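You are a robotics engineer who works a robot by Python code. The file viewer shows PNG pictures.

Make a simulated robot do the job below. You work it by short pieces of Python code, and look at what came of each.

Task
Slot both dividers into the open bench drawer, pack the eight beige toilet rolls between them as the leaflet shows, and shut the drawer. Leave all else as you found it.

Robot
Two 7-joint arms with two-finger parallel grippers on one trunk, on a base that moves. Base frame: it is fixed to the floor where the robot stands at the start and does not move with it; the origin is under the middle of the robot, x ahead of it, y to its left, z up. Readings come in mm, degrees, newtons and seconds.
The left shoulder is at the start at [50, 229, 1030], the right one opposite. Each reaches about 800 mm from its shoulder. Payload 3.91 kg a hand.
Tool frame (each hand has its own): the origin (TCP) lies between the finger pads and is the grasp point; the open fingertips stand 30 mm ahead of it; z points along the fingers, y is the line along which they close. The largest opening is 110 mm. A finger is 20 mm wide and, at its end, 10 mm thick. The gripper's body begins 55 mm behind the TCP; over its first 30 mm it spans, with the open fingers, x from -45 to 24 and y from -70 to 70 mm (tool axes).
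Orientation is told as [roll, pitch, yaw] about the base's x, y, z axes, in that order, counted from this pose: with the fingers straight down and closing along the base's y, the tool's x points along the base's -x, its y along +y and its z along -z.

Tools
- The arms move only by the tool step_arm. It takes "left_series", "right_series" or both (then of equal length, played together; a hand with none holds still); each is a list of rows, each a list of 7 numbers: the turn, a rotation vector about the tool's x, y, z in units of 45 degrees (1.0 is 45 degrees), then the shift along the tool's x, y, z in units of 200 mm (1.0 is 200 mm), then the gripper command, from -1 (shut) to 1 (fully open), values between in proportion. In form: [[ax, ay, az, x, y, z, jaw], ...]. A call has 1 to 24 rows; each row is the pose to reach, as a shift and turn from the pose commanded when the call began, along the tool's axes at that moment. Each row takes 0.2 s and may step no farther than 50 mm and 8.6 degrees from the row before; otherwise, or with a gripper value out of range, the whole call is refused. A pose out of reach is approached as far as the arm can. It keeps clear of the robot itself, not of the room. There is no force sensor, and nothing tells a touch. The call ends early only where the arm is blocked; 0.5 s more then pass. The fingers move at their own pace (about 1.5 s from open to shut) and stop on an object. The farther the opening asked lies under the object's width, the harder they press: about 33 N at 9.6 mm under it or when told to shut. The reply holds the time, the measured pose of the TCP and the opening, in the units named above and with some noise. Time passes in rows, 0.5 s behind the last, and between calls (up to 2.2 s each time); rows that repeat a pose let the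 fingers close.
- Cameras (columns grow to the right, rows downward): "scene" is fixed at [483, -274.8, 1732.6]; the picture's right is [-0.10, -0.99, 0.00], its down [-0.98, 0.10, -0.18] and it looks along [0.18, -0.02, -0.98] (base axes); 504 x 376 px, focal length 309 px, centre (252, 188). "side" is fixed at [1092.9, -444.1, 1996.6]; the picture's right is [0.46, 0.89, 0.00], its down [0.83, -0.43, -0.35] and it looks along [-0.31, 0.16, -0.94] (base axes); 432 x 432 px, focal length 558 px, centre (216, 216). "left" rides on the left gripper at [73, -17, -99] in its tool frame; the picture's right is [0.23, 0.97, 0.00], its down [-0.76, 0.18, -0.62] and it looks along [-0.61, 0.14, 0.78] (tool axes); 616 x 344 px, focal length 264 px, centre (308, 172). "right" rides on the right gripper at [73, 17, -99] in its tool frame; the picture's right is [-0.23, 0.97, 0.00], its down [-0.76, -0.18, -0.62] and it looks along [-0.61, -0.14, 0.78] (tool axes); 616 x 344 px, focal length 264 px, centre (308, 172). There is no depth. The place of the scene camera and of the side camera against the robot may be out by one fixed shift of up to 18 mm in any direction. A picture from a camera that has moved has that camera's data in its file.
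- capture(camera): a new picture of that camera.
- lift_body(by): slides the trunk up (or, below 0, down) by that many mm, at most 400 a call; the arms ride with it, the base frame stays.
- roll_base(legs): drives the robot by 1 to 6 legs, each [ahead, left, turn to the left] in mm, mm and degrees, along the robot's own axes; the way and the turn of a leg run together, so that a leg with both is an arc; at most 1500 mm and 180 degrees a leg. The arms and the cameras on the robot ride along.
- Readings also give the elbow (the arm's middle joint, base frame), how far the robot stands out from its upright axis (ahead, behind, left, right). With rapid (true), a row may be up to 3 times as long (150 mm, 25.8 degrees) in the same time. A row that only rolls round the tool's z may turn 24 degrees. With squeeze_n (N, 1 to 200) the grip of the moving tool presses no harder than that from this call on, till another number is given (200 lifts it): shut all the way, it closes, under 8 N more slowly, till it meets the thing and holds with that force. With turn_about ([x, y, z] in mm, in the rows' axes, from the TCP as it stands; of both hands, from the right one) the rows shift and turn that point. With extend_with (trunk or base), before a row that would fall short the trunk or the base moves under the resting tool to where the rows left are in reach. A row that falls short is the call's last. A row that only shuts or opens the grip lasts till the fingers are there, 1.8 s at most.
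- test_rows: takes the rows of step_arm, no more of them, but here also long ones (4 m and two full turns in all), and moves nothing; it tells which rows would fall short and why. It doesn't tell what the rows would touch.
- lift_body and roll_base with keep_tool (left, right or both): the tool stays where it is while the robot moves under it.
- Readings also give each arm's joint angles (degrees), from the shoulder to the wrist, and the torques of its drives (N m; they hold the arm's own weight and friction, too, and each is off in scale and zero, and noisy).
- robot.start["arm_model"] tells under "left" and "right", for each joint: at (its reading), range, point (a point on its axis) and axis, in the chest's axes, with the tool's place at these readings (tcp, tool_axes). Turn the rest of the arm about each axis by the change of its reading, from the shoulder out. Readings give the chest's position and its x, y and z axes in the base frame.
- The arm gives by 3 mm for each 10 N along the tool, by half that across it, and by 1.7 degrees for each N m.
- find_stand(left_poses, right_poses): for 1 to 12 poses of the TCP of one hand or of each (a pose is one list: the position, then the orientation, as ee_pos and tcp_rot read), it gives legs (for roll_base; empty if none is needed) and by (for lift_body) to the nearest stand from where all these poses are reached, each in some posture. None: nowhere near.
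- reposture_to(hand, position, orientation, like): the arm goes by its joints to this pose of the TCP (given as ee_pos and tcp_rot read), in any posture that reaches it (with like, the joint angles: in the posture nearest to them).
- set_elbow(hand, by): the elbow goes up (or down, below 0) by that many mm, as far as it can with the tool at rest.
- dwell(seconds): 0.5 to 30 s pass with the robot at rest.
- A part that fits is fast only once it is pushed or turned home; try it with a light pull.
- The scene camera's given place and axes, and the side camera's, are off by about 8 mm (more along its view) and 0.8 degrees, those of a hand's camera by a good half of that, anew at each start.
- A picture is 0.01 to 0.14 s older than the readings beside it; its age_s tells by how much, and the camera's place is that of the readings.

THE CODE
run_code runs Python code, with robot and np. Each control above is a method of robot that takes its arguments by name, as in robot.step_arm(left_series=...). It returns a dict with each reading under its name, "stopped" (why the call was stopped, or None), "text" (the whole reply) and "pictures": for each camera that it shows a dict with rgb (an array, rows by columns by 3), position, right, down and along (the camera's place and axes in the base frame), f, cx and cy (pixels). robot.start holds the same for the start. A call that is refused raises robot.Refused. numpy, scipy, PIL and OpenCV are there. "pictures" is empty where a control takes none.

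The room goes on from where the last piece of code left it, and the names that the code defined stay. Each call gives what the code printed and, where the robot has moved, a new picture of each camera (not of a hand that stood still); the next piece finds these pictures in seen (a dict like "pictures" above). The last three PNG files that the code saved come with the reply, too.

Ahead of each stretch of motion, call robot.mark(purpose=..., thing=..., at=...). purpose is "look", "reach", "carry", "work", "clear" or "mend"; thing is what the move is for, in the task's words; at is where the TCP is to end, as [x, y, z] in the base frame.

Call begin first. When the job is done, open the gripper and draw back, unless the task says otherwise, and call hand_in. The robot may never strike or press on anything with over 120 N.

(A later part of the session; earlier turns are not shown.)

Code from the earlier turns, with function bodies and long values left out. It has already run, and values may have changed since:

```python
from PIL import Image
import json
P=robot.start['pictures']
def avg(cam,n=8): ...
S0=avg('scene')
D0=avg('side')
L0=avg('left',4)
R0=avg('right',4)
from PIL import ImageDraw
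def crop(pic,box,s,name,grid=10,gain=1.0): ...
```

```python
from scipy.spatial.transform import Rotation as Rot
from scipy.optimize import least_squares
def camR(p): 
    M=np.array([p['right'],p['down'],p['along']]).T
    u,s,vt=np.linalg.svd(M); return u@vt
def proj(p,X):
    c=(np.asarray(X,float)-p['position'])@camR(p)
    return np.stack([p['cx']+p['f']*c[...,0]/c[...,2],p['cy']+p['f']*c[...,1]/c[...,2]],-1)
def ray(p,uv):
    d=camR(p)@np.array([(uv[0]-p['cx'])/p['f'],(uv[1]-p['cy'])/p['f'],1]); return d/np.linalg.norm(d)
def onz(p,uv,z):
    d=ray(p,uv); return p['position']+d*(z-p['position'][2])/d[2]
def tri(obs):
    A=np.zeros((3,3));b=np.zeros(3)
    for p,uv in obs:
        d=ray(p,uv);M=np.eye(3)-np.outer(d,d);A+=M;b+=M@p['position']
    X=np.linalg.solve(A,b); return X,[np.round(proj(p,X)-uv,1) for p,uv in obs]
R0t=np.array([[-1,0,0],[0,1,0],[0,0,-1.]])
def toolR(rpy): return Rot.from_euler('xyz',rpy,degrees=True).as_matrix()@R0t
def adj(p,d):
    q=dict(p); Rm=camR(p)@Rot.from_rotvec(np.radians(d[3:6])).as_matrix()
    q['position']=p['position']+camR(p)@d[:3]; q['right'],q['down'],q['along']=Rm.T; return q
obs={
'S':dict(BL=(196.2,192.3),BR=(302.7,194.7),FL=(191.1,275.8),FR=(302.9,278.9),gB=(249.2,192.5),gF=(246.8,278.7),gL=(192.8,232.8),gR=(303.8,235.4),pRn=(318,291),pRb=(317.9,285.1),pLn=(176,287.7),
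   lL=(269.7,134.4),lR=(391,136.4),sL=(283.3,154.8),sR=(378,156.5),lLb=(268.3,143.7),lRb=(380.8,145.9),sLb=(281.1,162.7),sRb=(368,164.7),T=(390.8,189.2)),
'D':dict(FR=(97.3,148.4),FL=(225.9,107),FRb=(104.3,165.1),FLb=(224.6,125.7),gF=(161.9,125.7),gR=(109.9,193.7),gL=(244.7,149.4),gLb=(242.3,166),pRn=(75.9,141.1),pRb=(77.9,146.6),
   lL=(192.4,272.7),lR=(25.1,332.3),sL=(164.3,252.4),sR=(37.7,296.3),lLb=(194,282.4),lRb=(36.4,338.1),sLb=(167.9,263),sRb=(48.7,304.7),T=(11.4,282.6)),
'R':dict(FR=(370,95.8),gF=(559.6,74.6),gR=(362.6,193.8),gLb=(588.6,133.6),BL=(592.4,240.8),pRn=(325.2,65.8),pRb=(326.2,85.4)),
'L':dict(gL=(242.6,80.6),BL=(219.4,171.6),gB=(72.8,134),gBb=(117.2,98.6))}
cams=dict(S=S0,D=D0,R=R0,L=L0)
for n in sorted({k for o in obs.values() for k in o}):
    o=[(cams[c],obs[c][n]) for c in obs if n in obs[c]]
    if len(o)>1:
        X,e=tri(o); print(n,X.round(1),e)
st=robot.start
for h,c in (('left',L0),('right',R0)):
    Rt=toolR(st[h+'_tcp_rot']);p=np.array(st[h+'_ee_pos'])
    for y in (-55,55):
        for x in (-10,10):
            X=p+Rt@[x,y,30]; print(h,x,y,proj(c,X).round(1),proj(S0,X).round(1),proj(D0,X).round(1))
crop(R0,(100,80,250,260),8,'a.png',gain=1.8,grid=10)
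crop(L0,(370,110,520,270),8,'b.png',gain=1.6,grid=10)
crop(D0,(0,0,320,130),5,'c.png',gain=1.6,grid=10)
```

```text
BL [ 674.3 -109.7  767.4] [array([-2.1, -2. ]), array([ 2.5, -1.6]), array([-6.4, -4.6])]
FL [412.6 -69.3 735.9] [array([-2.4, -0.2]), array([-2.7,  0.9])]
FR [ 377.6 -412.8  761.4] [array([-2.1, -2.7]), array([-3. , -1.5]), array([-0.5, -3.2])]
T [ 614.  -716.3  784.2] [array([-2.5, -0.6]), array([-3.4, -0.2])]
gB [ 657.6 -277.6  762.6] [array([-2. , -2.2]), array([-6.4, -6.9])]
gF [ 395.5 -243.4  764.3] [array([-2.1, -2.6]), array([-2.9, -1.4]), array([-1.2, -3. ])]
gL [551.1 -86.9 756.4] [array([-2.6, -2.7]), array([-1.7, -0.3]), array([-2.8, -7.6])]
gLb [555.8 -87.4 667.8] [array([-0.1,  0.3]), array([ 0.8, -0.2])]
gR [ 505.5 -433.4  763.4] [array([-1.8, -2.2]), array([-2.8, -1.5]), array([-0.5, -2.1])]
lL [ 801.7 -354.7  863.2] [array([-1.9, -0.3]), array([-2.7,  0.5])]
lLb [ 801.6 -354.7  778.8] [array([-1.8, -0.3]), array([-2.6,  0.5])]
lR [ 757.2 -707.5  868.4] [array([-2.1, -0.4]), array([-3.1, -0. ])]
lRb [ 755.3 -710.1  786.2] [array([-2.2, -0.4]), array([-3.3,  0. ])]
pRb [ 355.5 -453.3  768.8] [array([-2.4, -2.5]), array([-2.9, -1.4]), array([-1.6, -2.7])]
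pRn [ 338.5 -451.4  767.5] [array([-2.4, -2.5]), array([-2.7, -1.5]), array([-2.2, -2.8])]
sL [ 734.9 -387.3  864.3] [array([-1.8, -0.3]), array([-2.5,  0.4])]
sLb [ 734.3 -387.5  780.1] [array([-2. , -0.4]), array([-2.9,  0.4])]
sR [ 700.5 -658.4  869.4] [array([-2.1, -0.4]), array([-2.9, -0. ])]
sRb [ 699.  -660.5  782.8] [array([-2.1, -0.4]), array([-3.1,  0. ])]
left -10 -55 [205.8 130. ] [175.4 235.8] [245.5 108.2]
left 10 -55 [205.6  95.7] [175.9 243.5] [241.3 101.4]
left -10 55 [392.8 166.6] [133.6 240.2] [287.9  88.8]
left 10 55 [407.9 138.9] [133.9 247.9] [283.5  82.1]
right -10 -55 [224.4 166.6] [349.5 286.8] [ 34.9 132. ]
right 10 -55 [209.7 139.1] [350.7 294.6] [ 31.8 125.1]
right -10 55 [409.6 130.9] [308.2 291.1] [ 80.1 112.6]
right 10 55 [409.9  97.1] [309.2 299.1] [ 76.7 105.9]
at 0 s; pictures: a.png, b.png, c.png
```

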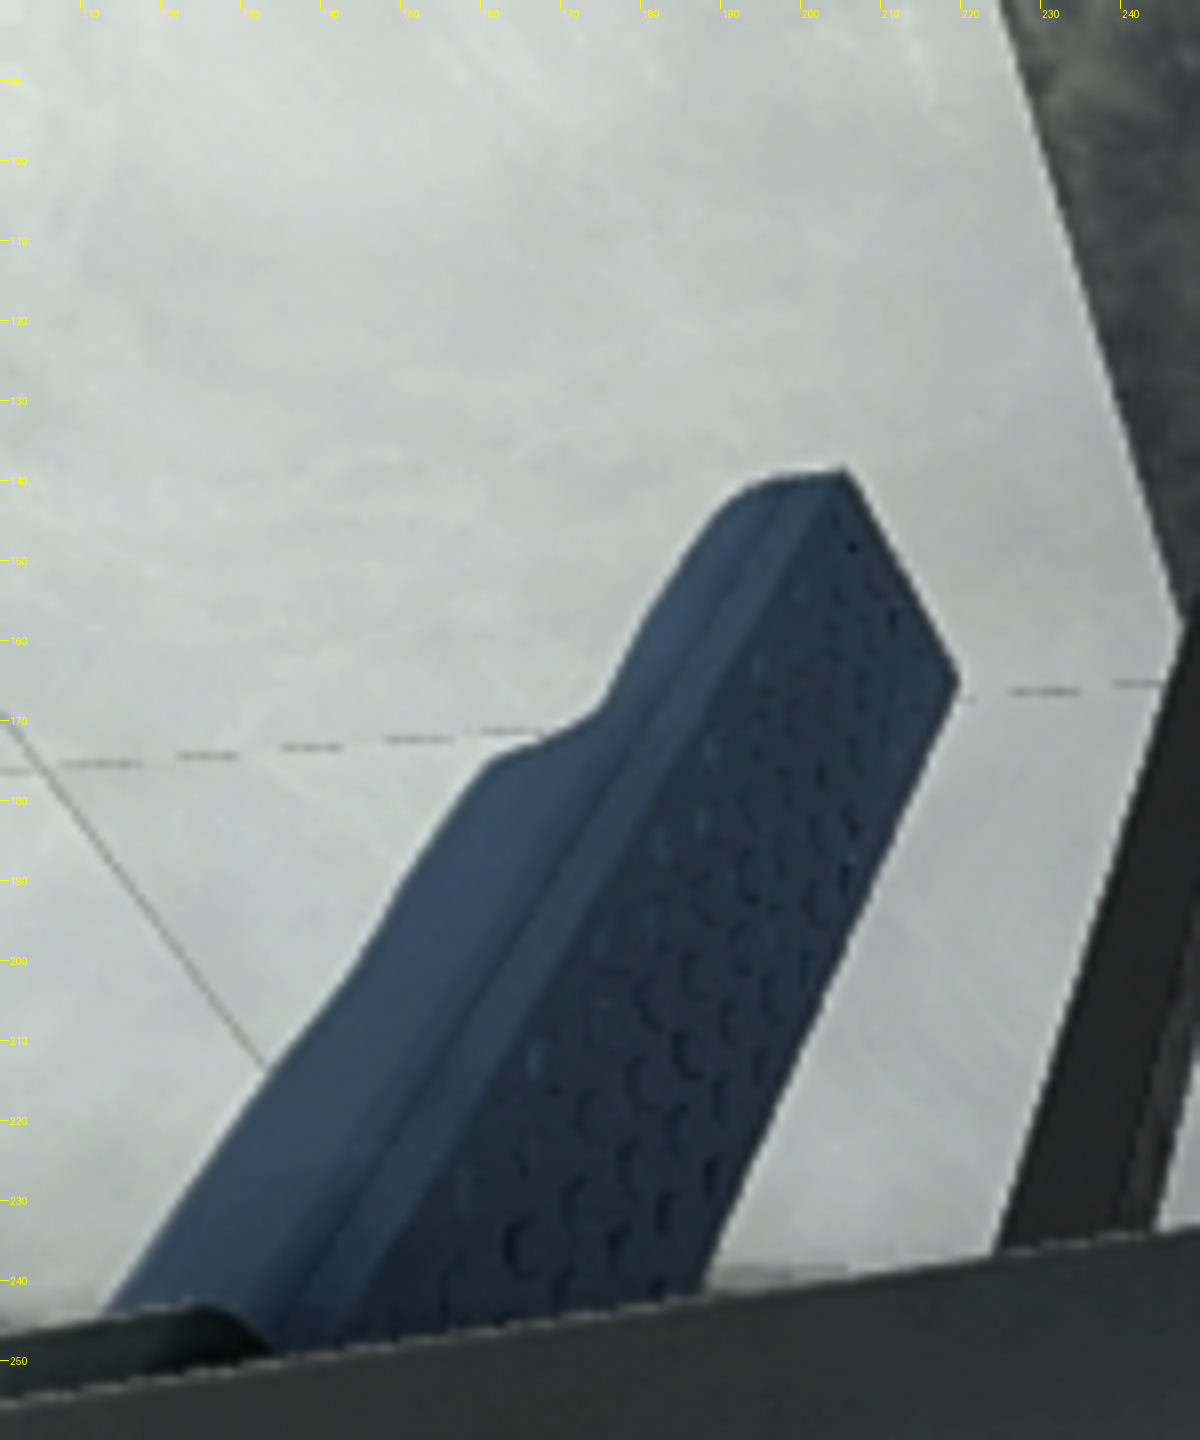

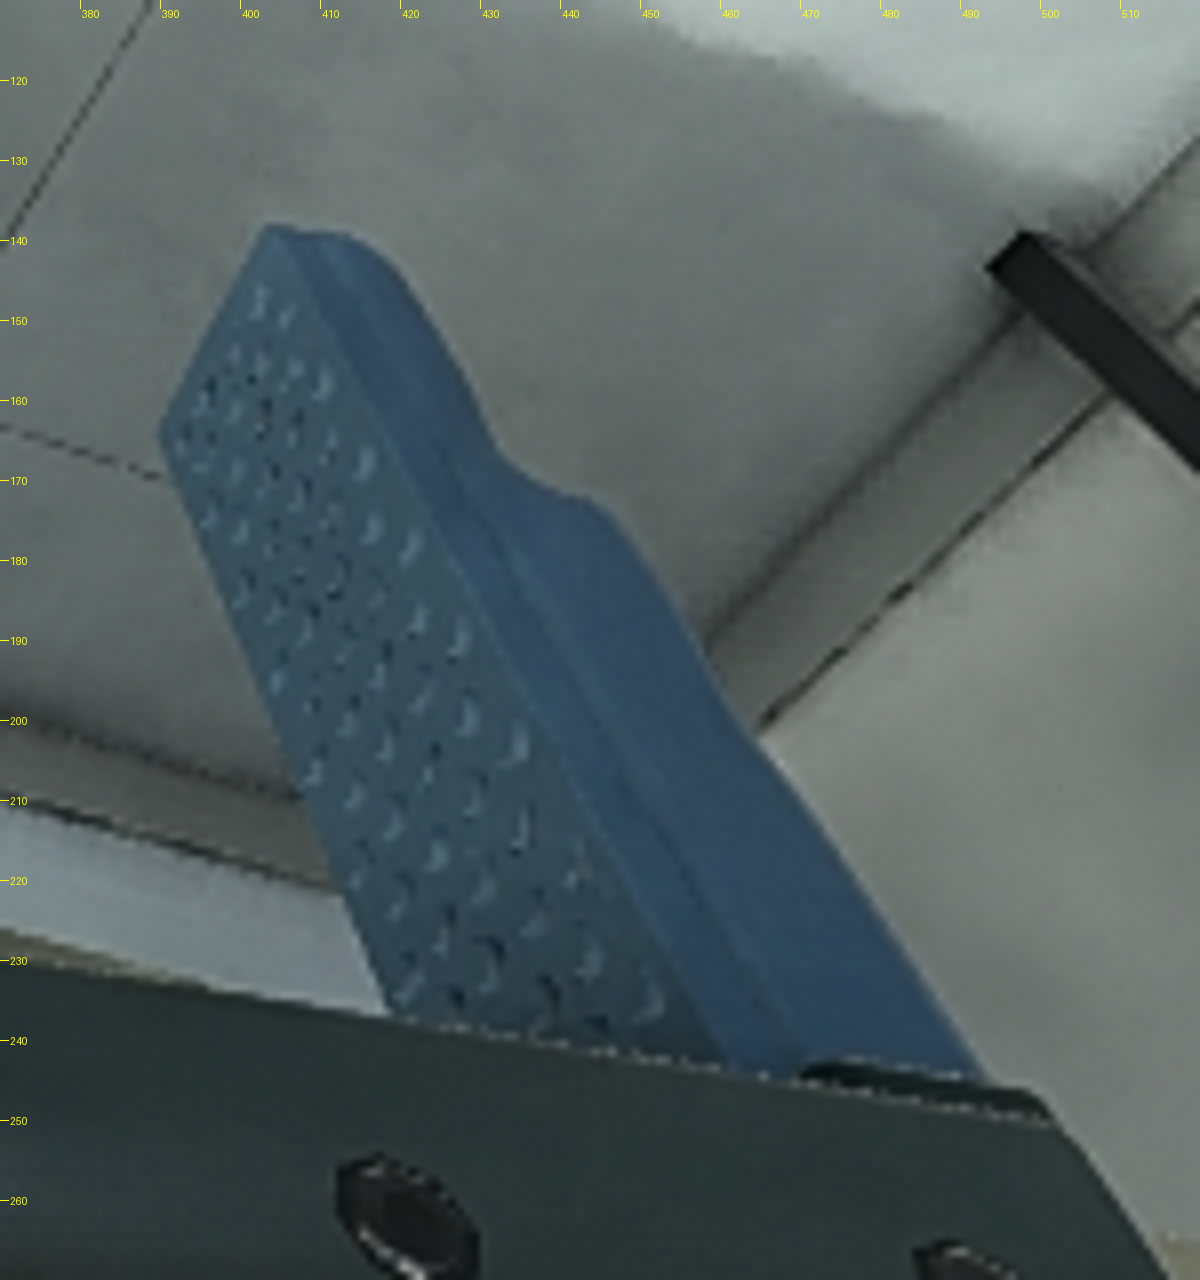

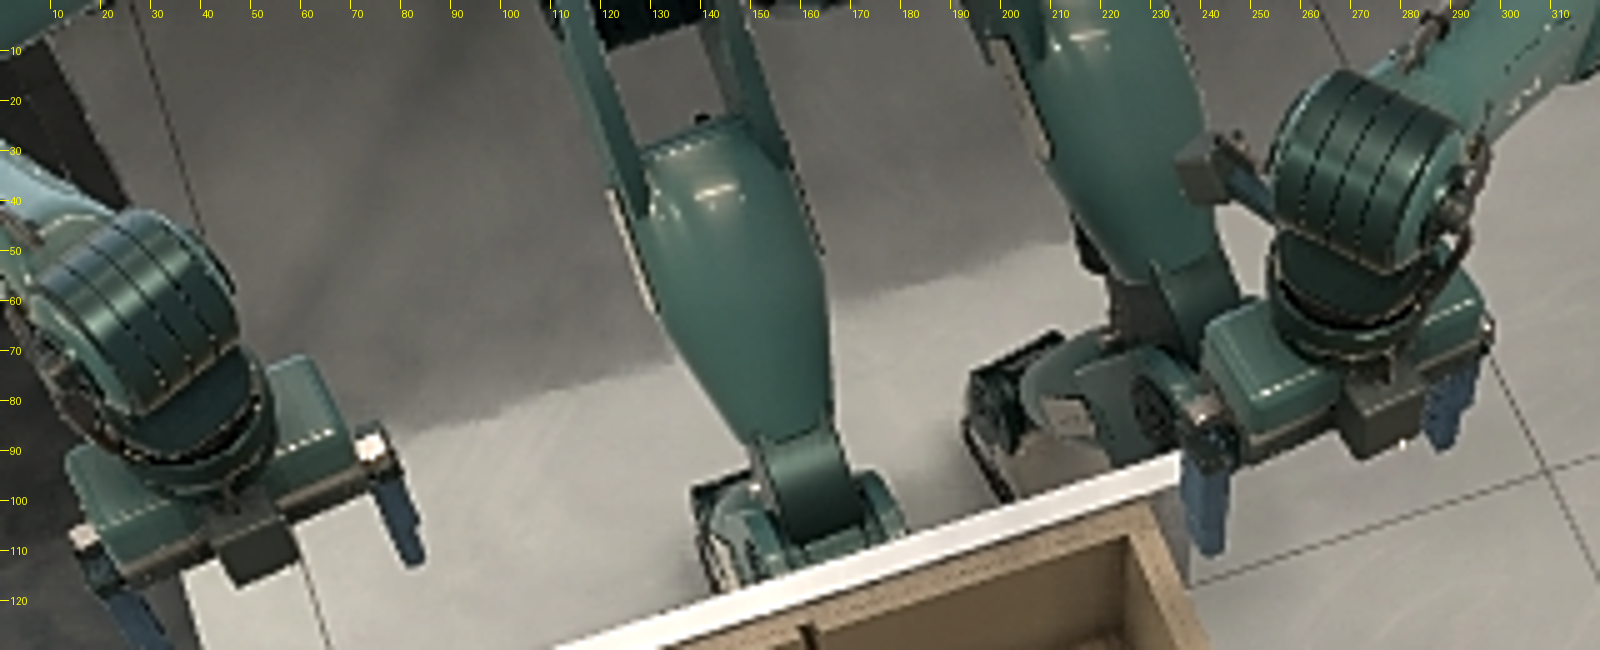

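```python
tipobs={'R':{(10,-55):(205.8,138.3),(-10,-55):(220,165.2),(10,55):(408.2,96.6),(-10,55):(408,130.6)},
        'L':{(10,-55):(203.8,95.4),(-10,-55):(204,128.8),(10,55):(403.5,137.8),(-10,55):(389.7,164.3)}}
def tipw(h,x,y,z=30,st=robot.start): return np.array(st[h+'_ee_pos'])+toolR(st[h+'_tcp_rot'])@[x,y,z]
extra=[('D',tipw('left',-10,-55),(244.5,110.3),1.0),('D',tipw('left',-10,55),(287.3,90),1.0),('D',tipw('right',-10,55),(80.5,113.5),1.0)]
names=['x0','y0','psi','a','b','g','zt','zf','pa','pb0','pb1','pz','lx','ly','lpsi','ll','sx','sy','sl','dz','tz','Tx','Ty','bz']
init=[530,-260,-7,172,127,4,765,675,215,147,165,770,780,-530,-7,178,718,-523,137,866,782,614,-716,784]
def model(v):
    m=dict(zip(names,v)); c,s=np.cos(np.radians(m['psi'])),np.sin(np.radians(m['psi']))
    def W(u,w,z): return np.array([m['x0']+c*u-s*w,m['y0']+s*u+c*w,z])
    a,b,g,zt,zf=m['a'],m['b'],m['g'],m['zt'],m['zf']
    X=dict(BL=W(b,a,zt),BR=W(b,-a,zt),FL=W(-b,a,zt),FR=W(-b,-a,zt),FRb=W(-b,-a,zf),FLb=W(-b,a,zf),gB=W(b+g,0,zt),gF=W(-b-g,0,zt),gL=W(0,a+g,zt),gR=W(0,-a-g,zt),gLb=W(0,a,zf),gBb=W(b,0,zf),
      pRn=W(-m['pb1'],-m['pa'],m['pz']),pRb=W(-m['pb0'],-m['pa'],m['pz']),pLn=W(-m['pb1'],m['pa'],m['pz']))
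    d=np.array([-np.sin(np.radians(m['lpsi'])),np.cos(np.radians(m['lpsi'])),0])
    for k in 'ls':
        C=np.array([m[k+'x'],m[k+'y'],0])
        for e,sg in (('L',1),('R',-1)):
            X[k+e]=C+sg*m[k+'l']*d+[0,0,m['dz']]; X[k+e+'b']=C+sg*m[k+'l']*d+[0,0,m['bz']]
    X['T']=np.array([m['Tx'],m['Ty'],m['tz']])
    return X
def res(v,show=False):
    X=model(v[:len(names)]); d=v[len(names):]; r=[]
    C={k:adj(cams[k],d[6*i:6*i+6]) for i,k in enumerate('SDRL')}
    sh=d[24:27]
    for k in 'SD': C[k]['position']=C[k]['position']+sh
    for k in obs:
        for n,uv in obs[k].items():
            e=proj(C[k],X[n])-uv; w=0.4 if k in'SD' else 0.6
            if n in('lLb','lRb','sLb','sRb'): w=1
            r+=list(e/w)
            if show: print(k,n,e.round(1),end='; ')
    for k,h in (('R','right'),('L','left')):
        for (x,y),uv in tipobs[k].items():
            e=proj(C[k],tipw(h,x,y))-uv; r+=list(e/0.8)
            if show: print(k,x,y,e.round(1),end='; ')
    for k,Xw,uv,w in extra:
        e=proj(C[k],Xw)-uv; r+=list(e/w)
        if show: print(k,e.round(1),end='; ')
    r+=list(d[0:6]/[5,5,9,.5,.5,.5])+list(d[6:12]/[5,5,9,.5,.5,.5])+list(d[12:18]/[2.5,2.5,4,.3,.3,.3])+list(d[18:24]/[2.5,2.5,4,.3,.3,.3])+list(sh/9)
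    if show: return C
    return np.array(r)
sol=least_squares(res,np.r_[init,np.zeros(27)])
CC=res(sol.x,True); print()
cov=np.sqrt(np.diag(np.linalg.inv(sol.jac.T@sol.jac)))
for n,v,s in zip(names,sol.x,cov): print(n,round(v,1),'+-',round(s,1))
print(sol.x[len(names):].round(2),sol.cost)
```

```text
S BL [-0.1  0.1]; S BR [-0.2 -0. ]; S FL [0.1 0.1]; S FR [ 0.3 -0.2]; S gB [ 0.  -0.1]; S gF [ 0.2 -0.1]; S gL [-0.3  0.2]; S gR [0.2 0.2]; S pRn [-0.1  0.1]; S pRb [-0.1 -0.1]; S pLn [-0.1 -0.3]; S lL [-0.  -0.1]; S lR [0.1 0.1]; S sL [0.2 0.1]; S sR [0.1 0.2]; S lLb [ 0.2 -0.2]; S lRb [-0.6 -0.4]; S sLb [ 0.  -0.2]; S sRb [ 0.1 -0.6]; S T [-0.1 -0. ]; D FR [-0.4 -0.2]; D FL [-0.4  0.1]; D FRb [-0.2 -0.2]; D FLb [0.5 0. ]; D gF [-0.2  0.5]; D gR [0.1 0.1]; D gL [ 0.5 -0.2]; D gLb [-0.1  0.2]; D pRn [ 0.2 -0.3]; D pRb [-0.  0.]; D lL [0.  0.1]; D lR [-0.1 -0.1]; D sL [ 0.1 -0.1]; D sR [0.1 0.2]; D lLb [-0.  -0.3]; D lRb [0.8 0. ]; D sLb [-0.2 -0.2]; D sRb [ 0.3 -0.2]; D T [-0.1 -0. ]; R FR [ 0.8 -0.1]; R gF [-0.3  0.1]; R gR [-0.1  0.1]; R gLb [ 0.2 -0.3]; R BL [-0.   0.1]; R pRn [-0.2  0. ]; R pRb [-0.1 -0.1]; L gL [-0.2 -0.3]; L BL [-0.2 -0.2]; L gB [-0.1  0.1]; L gBb [0.3 0.2]; R 10 -55 [-0.3 -0.2]; R -10 -55 [0.6 0.7]; R 10 55 [-0.1 -0.3]; R -10 55 [-0.3 -0.1]; L 10 -55 [ 0.  -0.4]; L -10 -55 [0.3 0.2]; L 10 55 [ 0.4 -0.2]; L -10 55 [-0.4  0.7]; D [-0.  -0.9]; D [-1.   0.2]; D [0.8 0.3]; 
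x0 533.3 +- 0.8
y0 -256.1 +- 0.5
psi -7.3 +- 0.1
a 172.4 +- 0.4
b 130.9 +- 0.5
g 3.8 +- 0.4
zt 762.3 +- 1.1
zf 666.8 +- 1.6
pa 215.4 +- 0.5
pb0 147.7 +- 0.7
pb1 165.3 +- 0.6
pz 768.9 +- 1.6
lx 788.6 +- 1.3
ly -527.6 +- 1.3
lpsi -7.3 +- 0.2
ll 178.0 +- 0.7
sx 726.9 +- 1.3
sy -519.4 +- 1.2
sl 136.8 +- 0.6
dz 884.2 +- 2.5
tz 799.1 +- 3.6
Tx 623.5 +- 1.6
Ty -712.4 +- 1.6
bz 803.4 +- 3.5
[ 1.400e-01 -6.800e-01 -4.180e+00  4.700e-01 -4.800e-01  2.100e-01
  1.320e+00 -2.000e-01 -6.290e+00 -7.000e-02 -1.900e-01  2.000e-02
  9.900e-01  1.300e-01  1.700e+00 -1.000e-02  2.600e-01 -1.900e-01
  1.390e+00  8.400e-01 -1.850e+00 -3.000e-02  5.000e-02  7.000e-02
  4.740e+00  2.460e+00  1.063e+01] 16.702276483779915
at 0 s; pictures: none, as the robot has not moved
```

```python
import cv2
M0=dict(zip(names,sol.x)); SC=CC['S']; DC=CC['D']; dcal=sol.x[len(names):]
def fix(p,cam):
    i={'scene':0,'side':1,'right':2,'left':3}[cam]
    q=adj(p,dcal[6*i:6*i+6])
    if i<2: q['position']=q['position']+dcal[24:27]
    return q
crop(S0,(0,10,260,190),6,'a.png',gain=1.2)
crop(D0,(215,160,432,432),6,'b.png',gain=1.1)
for n,uv in dict(A=(150,152),B=(228,119),C=(318,106),D=(368,106),E=(165,67),F=(180,37),G=(44,147),H=(5,138)).items(): print(n,onz(SC,uv,840).round())
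for uv in [(0,182),(190,186),(390.8,189.2),(380,31),(120,28),(209,85),(336,88)]: print(uv,onz(SC,uv,800).round())
```

```text
A [811.  17. 840.]
B [ 892. -231.  840.]
C [ 905. -517.  840.]
D [ 888. -673.  840.]
E [1094.  -44.  840.]
F [1198.  -99.  840.]
G [862. 343. 840.]
H [905. 465. 840.]
(0, 182) [777. 507. 800.]
(190, 186) [700. -91. 800.]
(390.8, 189.2) [ 623. -712.  800.]
(380, 31) [1176. -781.  800.]
(120, 28) [1288.  115.  800.]
(209, 85) [1038. -177.  800.]
(336, 88) [ 980. -597.  800.]
at 0 s; pictures: a.png, b.png
```

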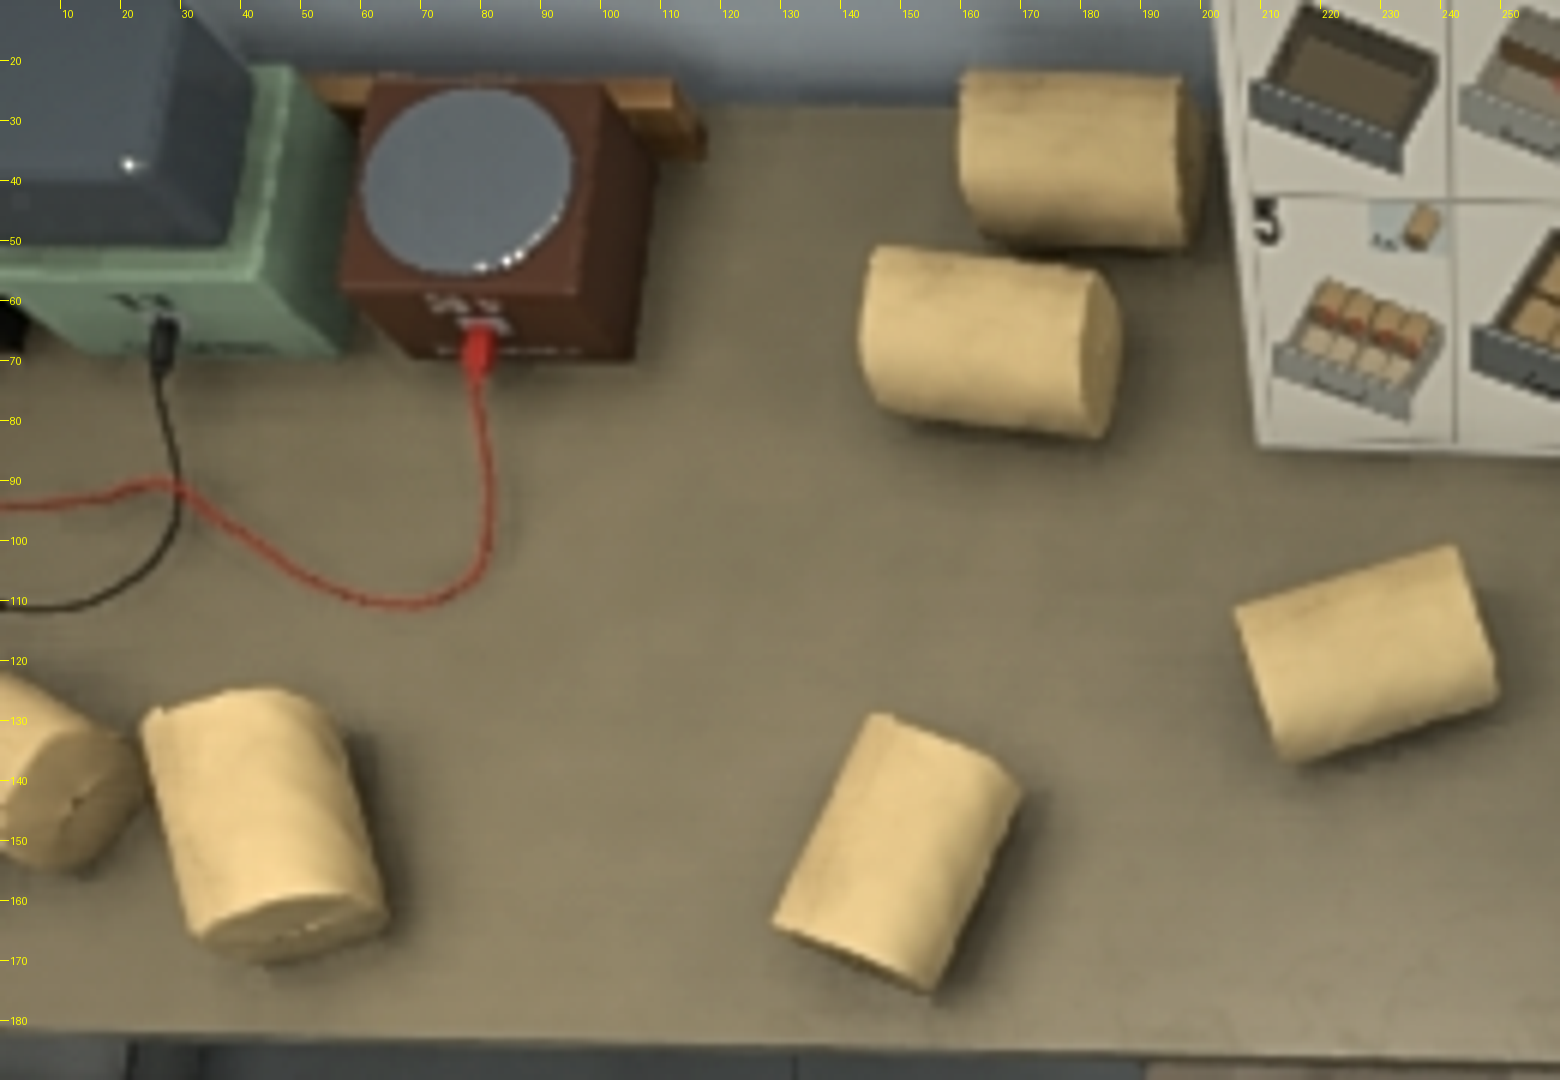

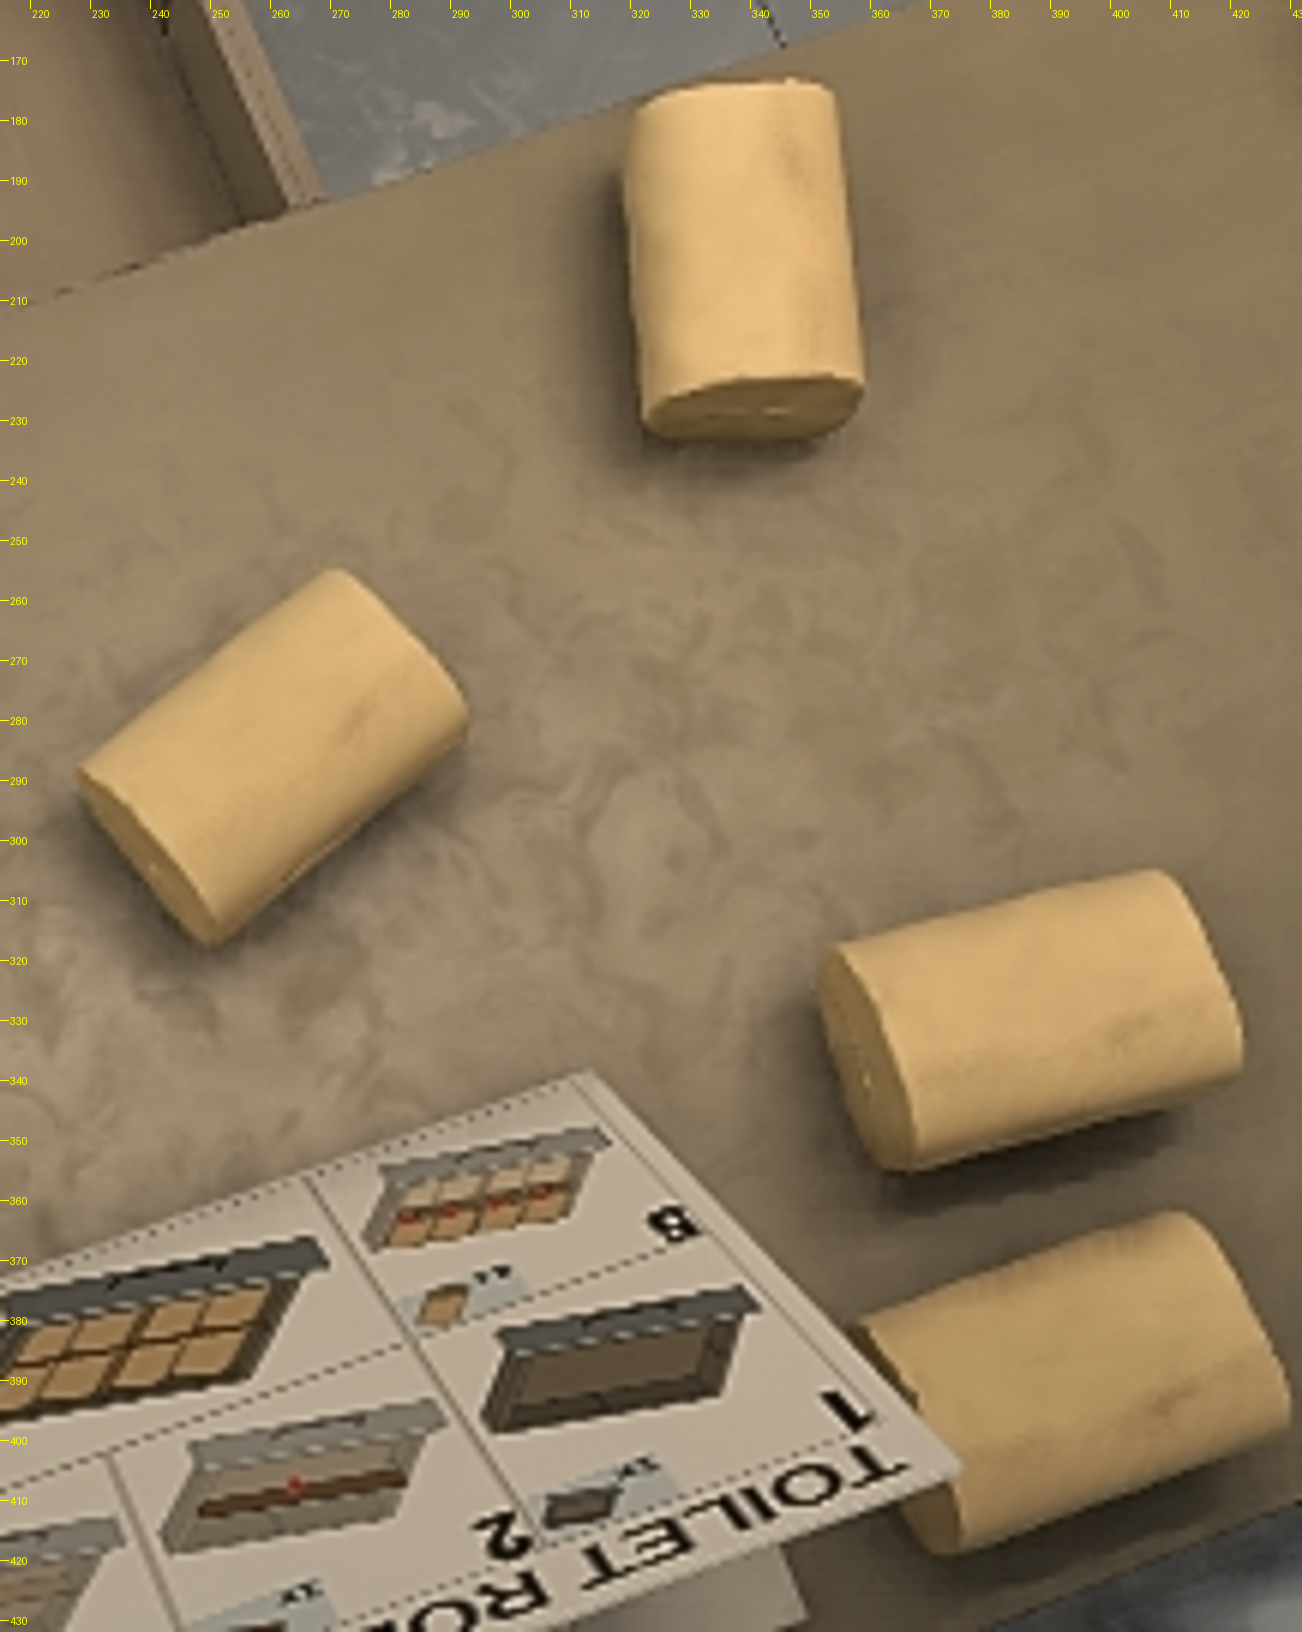

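```python
def cylpts(x,y,z,yaw,r,L,n=48,rz=None):
    t=np.linspace(0,2*np.pi,n,endpoint=False); a=np.array([np.cos(np.radians(yaw)),np.sin(np.radians(yaw)),0]); b=np.array([-a[1],a[0],0])
    ring=r*np.outer(np.cos(t),b)+(rz or r)*np.outer(np.sin(t),[0,0,1])
    return np.r_[ring+a*L/2,ring-a*L/2]+[x,y,z]
def sd(hull,pts): return np.array([cv2.pointPolygonTest(hull,(float(u),float(v)),True) for u,v in pts])
def cv(o,s,pts): return np.array(pts)/s+o
outl={
'A':[(SC,cv((0,10),6,[(870,716),(820,820),(773,920),(850,962),(930,992),(975,895),(1022,795),(985,757),(940,735)])),(DC,cv((215,160),6,[(635,110),(627,200),(635,310),(642,415),(700,440),(800,440),(864,400),(850,240),(835,100),(740,82)]))],
'B':[(SC,cv((0,10),6,[(1236,610),(1345,575),(1452,546),(1480,615),(1498,690),(1400,732),(1290,763),(1255,685)])),(DC,cv((215,160),6,[(78,772),(200,672),(335,570),(410,630),(468,710),(340,842),(210,947),(130,870)]))],
'C':[(SC,cv((260,75),10,[(382,188),(570,172),(765,160),(790,330),(765,430),(580,455),(385,462),(366,330)])),(DC,cv((10,230),7,[(688,835),(870,737),(1055,652),(1115,760),(1165,890),(985,990),(808,1075),(735,950)]))],
'D':[(SC,cv((260,75),10,[(1070,92),(1200,108),(1250,150),(1220,310),(1190,490),(1090,556),(980,535),(912,480),(940,320),(975,170)])),(DC,cv((10,230),7,[(252,852),(254,1060),(260,1280),(420,1265),(558,1240),(550,1030),(537,825),(400,822)]))],
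'E':[(SC,cv((0,10),6,[(875,248),(990,254),(1095,270),(1122,345),(1100,436),(990,430),(885,412),(860,330)])),(DC,cv((215,160),6,[(830,948),(990,903),(1160,870),(1215,940),(1242,1060),(1075,1125),(905,1172),(840,1100),(820,1010)]))],
'F':[(SC,cv((0,10),6,[(965,72),(1075,72),(1182,77),(1203,160),(1188,245),(1090,248),(985,238),(958,150)])),(DC,cv((215,160),6,[(850,1325),(1010,1265),(1180,1212),(1250,1290),(1290,1415),(1125,1490),(950,1555)]))],
'G':[(SC,cv((0,10),6,[(143,718),(165,820),(190,930),(265,963),(350,945),(388,910),(362,810),(330,720),(260,688)]))],
'H':[(SC,cv((0,10),6,[(5,673),(60,705),(120,738),(143,775),(120,835),(60,870),(5,855)]))]}
ini=dict(A=(811,17,-30),B=(892,-231,100),C=(905,-517,88),D=(888,-673,-25),E=(1094,-44,77),F=(1198,-99,82),G=(862,343,0),H=(905,480,50))
rolls={}
for k,o in outl.items():
    full=len(o)>1
    def rr(v):
        x,y,yaw,z,r,L=v; e=[]
        for c,pts in o:
            h=cv2.convexHull(proj(c,cylpts(x,y,z,yaw,r,L)).astype(np.float32)); e+=list(sd(h,pts))
        if not full: e+=[(z-838),(r-38.5)*2,(L-112)]
        return np.array(e)
    s=least_squares(rr,list(ini[k])+[840,39,115],diff_step=None,x_scale=1,method='trf',jac=lambda v: np.array([(rr(v+0.2*np.eye(6)[i])-rr(v-0.2*np.eye(6)[i]))/0.4 for i in range(6)]).T)
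    rolls[k]=s.x; print(k,s.x.round(1),np.abs(s.fun).max().round(1))
# leaflet corners
print(tri([(SC,(209.6,84.3)),(DC,(215+590/6,160+1070/6))]))
print(tri([(SC,(336.6,88.2)),(DC,(10+790/7,230+1233/7))]))
```

```text
A [809.2  17.6 -27.7 839.1  41.  115.1] 0.4
B [ 892.9 -230.7  102.2  836.5   40.2  118.2] 0.9
C [ 904.2 -513.4   88.2  840.    41.4  116.3] 0.9
D [ 882.4 -671.8  -20.   839.9   41.2  116.5] 0.5
E [1094.5  -44.9   76.8  838.2   40.8  118.2] 1.4
F [1201.4  -99.3   80.8  837.8   40.6  115.3] 1.4
G [860.4 343.4  15.4 838.2  39.3 112.5] 1.7
H [917.  489.1  54.2 838.   38.6 112. ] 0.5
(array([1038.79584565, -179.4160851 ,  802.17047316]), [array([-0., -0.]), array([-0.,  0.])])
(array([ 976.99927759, -597.21850706,  804.81517132]), [array([0., 0.]), array([ 0., -0.])])
at 0 s; pictures: none, as the robot has not moved
```

```python
psi=M0['psi']; U=np.array([np.cos(np.radians(psi)),np.sin(np.radians(psi)),0]); Wd=np.array([-U[1],U[0],0]); O=np.array([M0['x0'],M0['y0'],0])
def B2W(u,w,z): return O+u*U+w*Wd+[0,0,z]
def W2B(X): X=np.asarray(X,float); X=np.r_[X,0][:3]; return np.array([(X-O)@U,(X-O)@Wd,X[2]])
for k,v in rolls.items(): print(k,W2B([v[0],v[1],v[3]]).round(),round(v[2]-psi,1))
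print('long',W2B([M0['lx'],M0['ly'],884]).round(1),'short',W2B([M0['sx'],M0['sy'],884]).round(1),'base',W2B([0,0,0]).round())
print('wall',W2B(onz(SC,(400,76),0)).round(),W2B(onz(SC,(500,77),0)).round())
print('leg',tri([(SC,(232,332)),(DC,(160,97))]))
print('leg',tri([(SC,(160,338)),(DC,(232,62))]))
print('handle',[ (W2B(x[0]).round(),x[1]) for x in [tri([(SC,(270.4,290.2)),(CC['R'],(456,32))]),tri([(SC,(223.6,289)),(CC['R'],(608,16))])]])
print('handle bar',W2B(onz(SC,(247,297.8),715)))
print('panel bottom',tri([(DC,(89.2,169.5)),(CC['R'],(320,33.2))]))
for z in (950,1000,1050,1100): print('leaflet top',W2B(onz(DC,(375,404.5),z)).round())
print('table legs',W2B(onz(SC,(326,210),0)).round(),W2B(onz(SC,(36,203),0)).round())
crop(S0,(0,200,420,376),3.5,'a.png',gain=1.6,grid=20)
print(robot.find_stand(right_poses=[[788,-527,900,0,0,-97.3],[727,-519,900,0,0,-97.3],[533,-256,800,0,0,-97.3],[533,-256,800,0,0,-7.3]]))
print(robot.find_stand(left_poses=[[788,-527,900,0,0,-97.3],[727,-519,900,0,0,-97.3],[533,-256,800,0,0,-97.3],[533,-256,800,0,0,-7.3]]))
print(robot.find_stand(right_poses=[[1201,-99,860,0,0,80.8]]))
```

```text
A [239. 307. 839.] -20.3
B [353.  71. 837.] 109.6
C [ 401. -208.  840.] 95.6
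D [ 399. -368.  840.] -12.7
E [530. 281. 838.] 84.1
F [643. 241. 838.] 88.1
G [248. 636. 838.] 22.8
H [285. 788. 838.] 61.5
long [ 287.9 -236.6  884. ] short [ 225.7 -236.3  884. ] base [-562.  186.    0.]
wall [1023. -896.    0.] [ 1027. -1508.     0.]
leg (array([ 207.00757222, -166.39108961,  579.904974  ]), [array([1.4, 0.2]), array([ 1.6, -0.4])])
leg (array([225.25599733,  69.14531821, 627.94740704]), [array([ 2.6, -0.1]), array([ 2.6, -1.3])])
handle [(array([-171.,  -77.,  710.]), [array([ 0.6, -0.9]), array([ 2.7, -3.2])]), (array([-171.,   75.,  704.]), [array([ 0.5, -1.2]), array([ 4.5, -4.4])])]
handle bar [-1.98021786e+02 -5.03474431e-01  7.15000000e+02]
panel bottom (array([ 346.20774944, -449.93032272,  612.04381937]), [array([ 0.5, -0.2]), array([-1.1,  0.3])])
leaflet top [649. 167. 950.]
leaflet top [ 646.  154. 1000.]
leaflet top [ 643.  141. 1050.]
leaflet top [ 640.  128. 1100.]
table legs [ 180. -421.    0.] [ 184. 1241.    0.]
{'stopped': None, 'text': 'legs: [[150.0, -300.0, 0.0], [0.0, 0.0, 30.0]]\nby: -100.0', 'legs': [[150.0, -300.0, 0.0], [0.0, 0.0, 30.0]], 'by': -100.0, 'pictures': {}}
{'stopped': None, 'text': 'legs: [[300.0, -675.0, 0.0]]\nby: 0.0', 'legs': [[300.0, -675.0, 0.0]], 'by': 0.0, 'pictures': {}}
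{'stopped': None, 'text': 'legs: [[525.0, 150.0, 0.0], [0.0, 0.0, 60.0]]\nby: -100.0', 'legs': [[525.0, 150.0, 0.0], [0.0, 0.0, 60.0]], 'by': -100.0, 'pictures': {}}
at 0 s; pictures: scene, side, a.png
```

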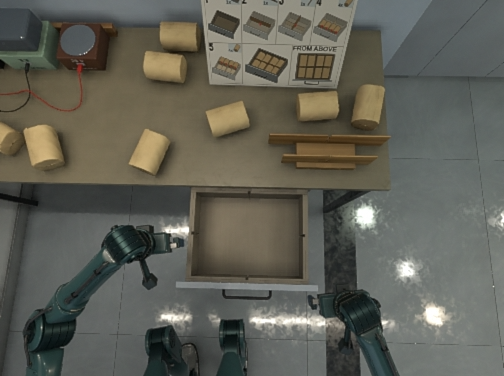

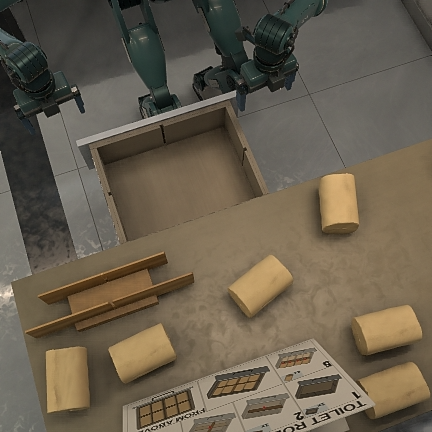

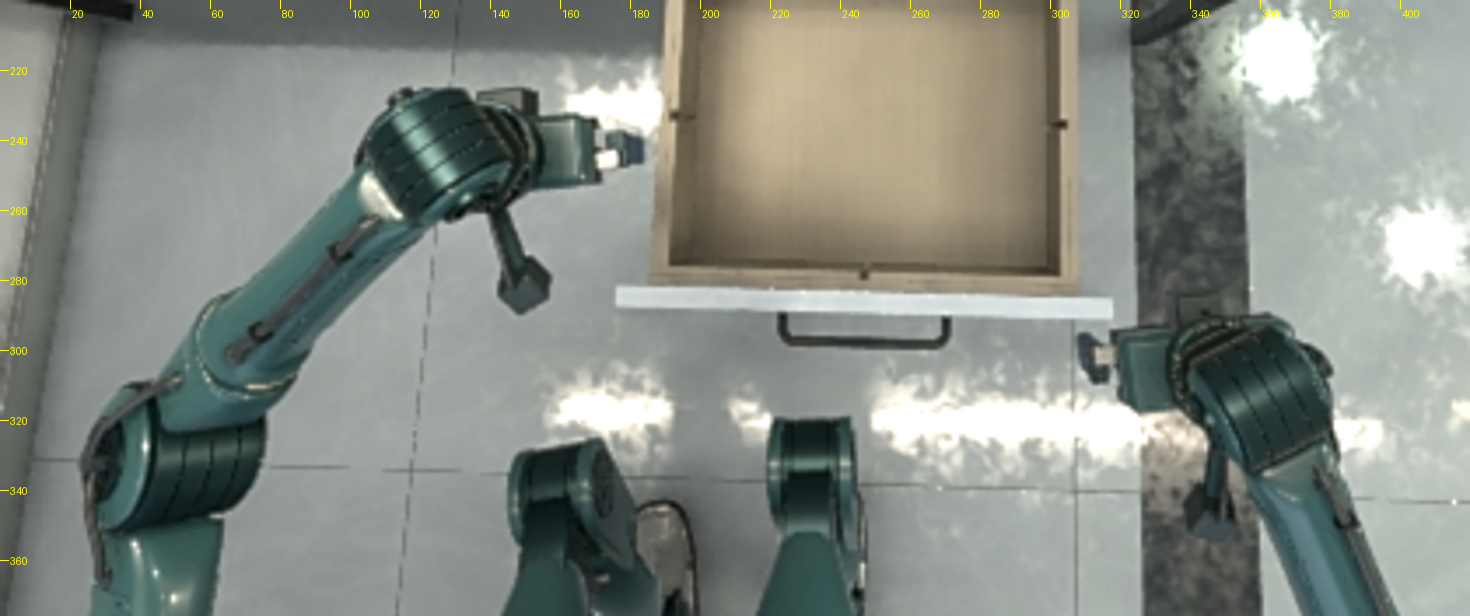

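```python
AM=robot.start['arm_model']
def fk(h,q,full=False):
    m=AM[h]; Rm=np.eye(3); t=np.zeros(3); ax=[];pt=[]
    for i in range(7):
        a=np.array(m['axis'][i]);a=a/np.linalg.norm(a);p=np.array(m['point'][i])
        ax.append(Rm@a);pt.append(Rm@p+t)
        th=np.radians(q[i]-m['at'][i]);K=np.array([[0,-a[2],a[1]],[a[2],0,-a[0]],[-a[1],a[0],0]]);Ri=np.eye(3)+np.sin(th)*K+(1-np.cos(th))*K@K
        t=t+Rm@(p-Ri@p);Rm=Rm@Ri
    P=Rm@np.array(m['tcp'])+t; Rt=Rm@np.array(m['tool_axes']).T
    return (P,Rt,np.array(ax),np.array(pt)) if full else (P,Rt)
def ik(h,P,Rt,q0,it=60,center=0.0):
    rg=np.array(AM[h]['range']);q=np.array(q0,float)
    for k in range(it):
        p,r,ax,pt=fk(h,q,True)
        e=np.r_[P-p,200*Rot.from_matrix(Rt@r.T).as_rotvec()]
        if np.linalg.norm(e)<0.3: break
        J=np.r_[np.cross(ax,p-pt).T,200*ax.T]
        act=np.ones(7)
        for _ in range(3):
            Ja=J*act; dq=np.degrees(Ja.T@np.linalg.solve(Ja@Ja.T+100*np.eye(6),e))
            bad=((q<=rg[:,0]+1e-6)&(dq<0))|((q>=rg[:,1]-1e-6)&(dq>0))
            if not bad.any(): break
            act[bad]=0
        dq*=min(1,15/max(np.abs(dq).max(),1e-9)); q=np.clip(q+dq,rg[:,0],rg[:,1])
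    return q,np.linalg.norm(e)
def Rz(a): return Rot.from_euler('z',a,degrees=True).as_matrix()
# finger profile
Rt=toolR(robot.start['right_tcp_rot']);pt=np.array(robot.start['right_ee_pos'])
for uv in [(408.2,96.6),(420,93),(430,96),(447,116),(463,117),(482,139),(497,150),(530,184),(494,194),(538,185),(566,212)]:
    o=Rt.T@(CC['R']['position']-pt);d=Rt.T@ray(CC['R'],uv); print(uv,(o+d*(10-o[0])/d[0]).round(1))
# knees
for z in (300,400,500): print(z,onz(SC,(231.5,320),z).round(),onz(SC,(159,327),z).round())
for h in('left','right'):
    p,r,ax,pts=fk(h,AM[h]['at'],True); print(np.linalg.norm(pts[3]-pts[1]),np.linalg.norm(pts[5]-pts[3]))
    q=np.array(AM[h]['at']);
    for e in (2,10,20,30,40): q[3]=e; pts=fk(h,q,True)[3]; print(e,np.linalg.norm(pts[5]-pts[1]).round())
```

```text
(408.2, 96.6) [10.  54.9 29.6]
(420, 93) [10.  61.1 30.9]
(430, 96) [10.  64.  25.6]
(447, 116) [10.  63.6  4.6]
(463, 117) [10.  68.6  1.5]
(482, 139) [ 10.   67.8 -15.3]
(497, 150) [ 10.   68.9 -22.8]
(530, 184) [ 10.   68.6 -40.2]
(494, 194) [ 10.   58.1 -41.9]
(538, 185) [ 10.   70.2 -41. ]
(566, 212) [ 10.   70.2 -51.3]
300 [ 191. -137.  300.] [194. 183. 300.]
400 [ 211. -147.  400.] [215. 151. 400.]
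500 [ 232. -156.  500.] [235. 120. 500.]
310.6102058851254 300.6799294931406
2 611.0
10 611.0
20 608.0
30 600.0
40 587.0
310.64458791358334 300.6900563703429
2 611.0
10 611.0
20 608.0
30 600.0
40 587.0
at 0 s; pictures: none, as the robot has not moved
```

```python
def TR(yaw,tilt=0,pitch=0):
    # bench-relative yaw; tilt about the tool's x, pitch about the tool's y
    return Rz(psi+yaw)@R0t@Rot.from_euler('x',tilt,degrees=True).as_matrix()@Rot.from_euler('y',pitch,degrees=True).as_matrix()
def tochest(stand,P,Rt):
    u,w,hd,z=stand; Rb=Rz(psi+hd); return Rb.T@(P-B2W(u,w,z)),Rb.T@Rt
rng=np.random.default_rng(0)
def best(h,stand,P,Rt,n=8):
    p,r=tochest(stand,P,Rt); rg=np.array(AM[h]['range']); out=None
    for i in range(n):
        q0=np.array(AM['right']['at']) if i==0 else np.clip(np.array([45,70,10,70,90,-90,0])+rng.normal(size=7)*[30,25,35,20,20,10,60],rg[:,0],rg[:,1])
        q,e=ik(h,p,r,q0)
        if e<1:
            mg=np.minimum(q-rg[:,0],rg[:,1]-q).min()
            if out is None or mg>out[0]: out=(round(mg),q.round(),(fk(h,q,True)[3][3][2]+stand[3]).round())
    return out
def tcpfor(c,Rt,ext=7): return c-Rt[:,2]*(30-ext)
print(TR(0,25)[:,2],TR(95,20)[:,2])
T1={'long':(B2W(288,-215,874),TR(90)),'longup':(B2W(288,-215,960),TR(90)),'longin':(B2W(0,22,739),TR(90)),'short':(B2W(226,-214,874),TR(90)),'shortin':(B2W(22,0,739),TR(0)),
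 'C':(tcpfor(B2W(401,-208,840),TR(95.6,20)),TR(95.6,20)),'C-':(tcpfor(B2W(401,-208,840),TR(95.6,-20)),TR(95.6,-20)),'D':(tcpfor(B2W(399,-368,840),TR(-12.7)),TR(-12.7)),
 'p1+':(tcpfor(B2W(-66,-125,708),TR(0,28)),TR(0,28)),'p1-':(tcpfor(B2W(-66,-125,708),TR(0,-28)),TR(0,-28)),'p2':(B2W(-66,-57,770),TR(0))}
for stand in [(-350,-330,40,1090),(-335,-345,40,1060)]:
    print(stand)
    for k,(P_,R_) in T1.items(): print(' ',k,best('right',stand,P_,R_))
for uv in [(160,100),(150,70),(140,40),(130,0)]:
    d=ray(DC,uv);print(uv,(DC['position']+d*(-150-DC['position'][1])/d[1]).round())
```

```text
[-0.05402367 -0.41915109 -0.90630779] [ 0.3417339  -0.0139899  -0.93969262]
(-350, -330, 40, 1090)
  long (17, array([ 73.,  43., -65.,  70.,  74., -98., -26.]), np.float64(1027.0))
  longup (6, array([  80.,   41.,  -59.,   69.,   73., -109.,  -26.]), np.float64(1056.0))
  longin (19, array([ 54.,  -4., -61.,  61.,  43., -95.,   3.]), np.float64(916.0))
  short (11, array([  64.,   44.,  -56.,   87.,   71., -104.,  -15.]), np.float64(999.0))
  shortin (27, array([ 62.,   4., -76.,  66.,  60., -88.,  99.]), np.float64(949.0))
  C (36, array([ 76.,  39., -72.,  55.,  60., -79., -39.]), np.float64(1036.0))
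  C- None
  D (19, array([ 71.,  50., -55.,  48.,  67., -96.,  46.]), np.float64(1030.0))
  p1+ (9, array([  64.,    4.,  -93.,   78.,   78., -106.,  118.]), np.float64(954.0))
  p1- (22, array([ 15.,  26., -52., 122.,  24., -81., 101.]), np.float64(819.0))
  p2 (11, array([  50.,    7.,  -68.,   94.,   50., -104.,  113.]), np.float64(898.0))
(-335, -345, 40, 1060)
  long (6, array([  68.,   37.,  -49.,   72.,   63., -109.,  -26.]), np.float64(974.0))
  longup (4, array([  85.,   39.,  -63.,   70.,   78., -111.,  -23.]), np.float64(1048.0))
  longin (20, array([ 67.,  -3., -80.,  60.,  65., -89.,  12.]), np.float64(945.0))
  short (21, array([ 86.,  47., -83.,  89.,  87., -94.,  -9.]), np.float64(1045.0))
  shortin (25, array([ 68.,   2., -81.,  66.,  66., -88., 102.]), np.float64(946.0))
  C (29, array([ 75.,  37., -64.,  59.,  55., -86., -38.]), np.float64(1003.0))
  C- None
  D (9, array([  65.,   47.,  -37.,   54.,   55., -106.,   47.]), np.float64(982.0))
  p1+ (3, array([  63.,    1.,  -86.,   78.,   76., -112.,  119.]), np.float64(919.0))
  p1- (20, array([ 48.,  33., -83., 124.,  34., -73., 129.]), np.float64(881.0))
  p2 (19, array([ 66.,   7., -82.,  93.,  67., -96., 123.]), np.float64(938.0))
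(160, 100) [ 130. -150.  441.]
(150, 70) [  80. -150.  543.]
(140, 40) [  35. -150.  636.]
(130, 0) [  15. -150.  785.]
at 0 s; pictures: none, as the robot has not moved
```

```python
last=robot.start
def state(r):
    global last; last=r
    x,y,hd=r['robot x, y, heading']; print('t',r['time_s'],'stop',r['stopped'],'base',W2B([x,y,0])[:2].round(),round(hd-psi,1),'chest z',r['chest position'][2])
    for h in('left','right'): print(' ',h,W2B(r[h+'_ee_pos']).round(1),np.round(np.array(r[h+'_tcp_rot'])-[0,0,psi],1),'grip',r[h+'_grip_width'],'q',r[h+'_joint angles'],'elb',W2B(r[h+'_elbow']).round())
def leg(frm,to):
    d=Rz(-frm[2])[:2,:2]@(np.array(to[:2])-frm[:2]); th=np.radians(to[2]-frm[2])
    if abs(th)>1e-6:
        V=np.array([[np.sin(th),-(1-np.cos(th))],[1-np.cos(th),np.sin(th)]])/th; d=np.linalg.solve(V,d)
    return [float(d[0]),float(d[1]),float(to[2]-frm[2])]
def basepose():
    x,y,hd=last['robot x, y, heading']; return np.r_[W2B([x,y,0])[:2],hd-psi]
robot.mark(purpose='reach',thing='long divider',at=B2W(288,-260,874).round().tolist())
state(robot.lift_body(by=60))
l=leg(basepose(),(-360,-300,43)); print(l)
r=robot.roll_base(legs=[l]); state(r); print(r['text'])
```

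```text
t 1.3 stop None base [-562.  183.] 7.4 chest z 1086.2
  left [-43.7 230.9 996.5] [0.1 0.2 7.4] grip 110.0 q [84.0, -2.0, -57.8, 62.7, 68.1, -115.3, 58.1] elb [-233.  431. 1069.]
  right [-164.2 -231.4  970.6] [-0.1  0.   7.2] grip 110.2 q [-3.8, 84.0, 22.2, 110.3, 90.7, -109.3, 19.0] elb [-423. -341. 1063.]
[-23.81148646615468, -531.7217984155849, 35.555734270167044]
t 6.5 stop None base [-357. -299.] 43.5 chest z 1087.2
  left [ 35.6  43.9 998.1] [ 0.1  0.  43.6] grip 110.0 q [84.0, -2.1, -57.8, 62.6, 68.1, -115.3, 58.1] elb [-237.   95. 1066.]
  right [ 212.  -401.   972.2] [-0.1  0.  43.5] grip 110.2 q [-3.7, 84.0, 22.2, 110.3, 90.7, -109.3, 19.0] elb [  61. -641. 1061.]
time_s: 6.5
left_ee_pos: [574.2, -217.1, 998.1]
left_tcp_rot: [0.1, 0.0, 36.3]
left_grip_width: 110.0
left_joint angles: [84.0, -2.1, -57.8, 62.6, 68.1, -115.3, 58.1]
left_joint torques: [15.17, -2.34, 4.85, 2.69, 0.17, -0.25, 0.29]
left_elbow: [310.6, -132.0, 1065.5]
right_ee_pos: [692.3, -680.9, 972.2]
right_tcp_rot: [-0.1, 0.0, 36.2]
right_grip_width: 110.2
right_joint angles: [-3.7, 84.0, 22.2, 110.3, 90.7, -109.3, 19.0]
right_joint torques: [5.91, 10.9, 5.57, -0.16, -0.04, -0.07, -0.04]
right_elbow: [512.3, -899.6, 1061.1]
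trunk travel left (down, up): [-308.0, 195.0]
robot x, y, heading: [141.0, -507.1, 36.2]
stands out: [567.0, 295.0, 295.0, 597.0]
chest position: [141.9, -506.5, 1087.2]
chest axes: [[0.8065, 0.5913, 0.0001], [-0.5913, 0.8065, -0.0003], [-0.0002, 0.0002, 1.0]]
at 6 s; pictures: scene, right, left, side
```

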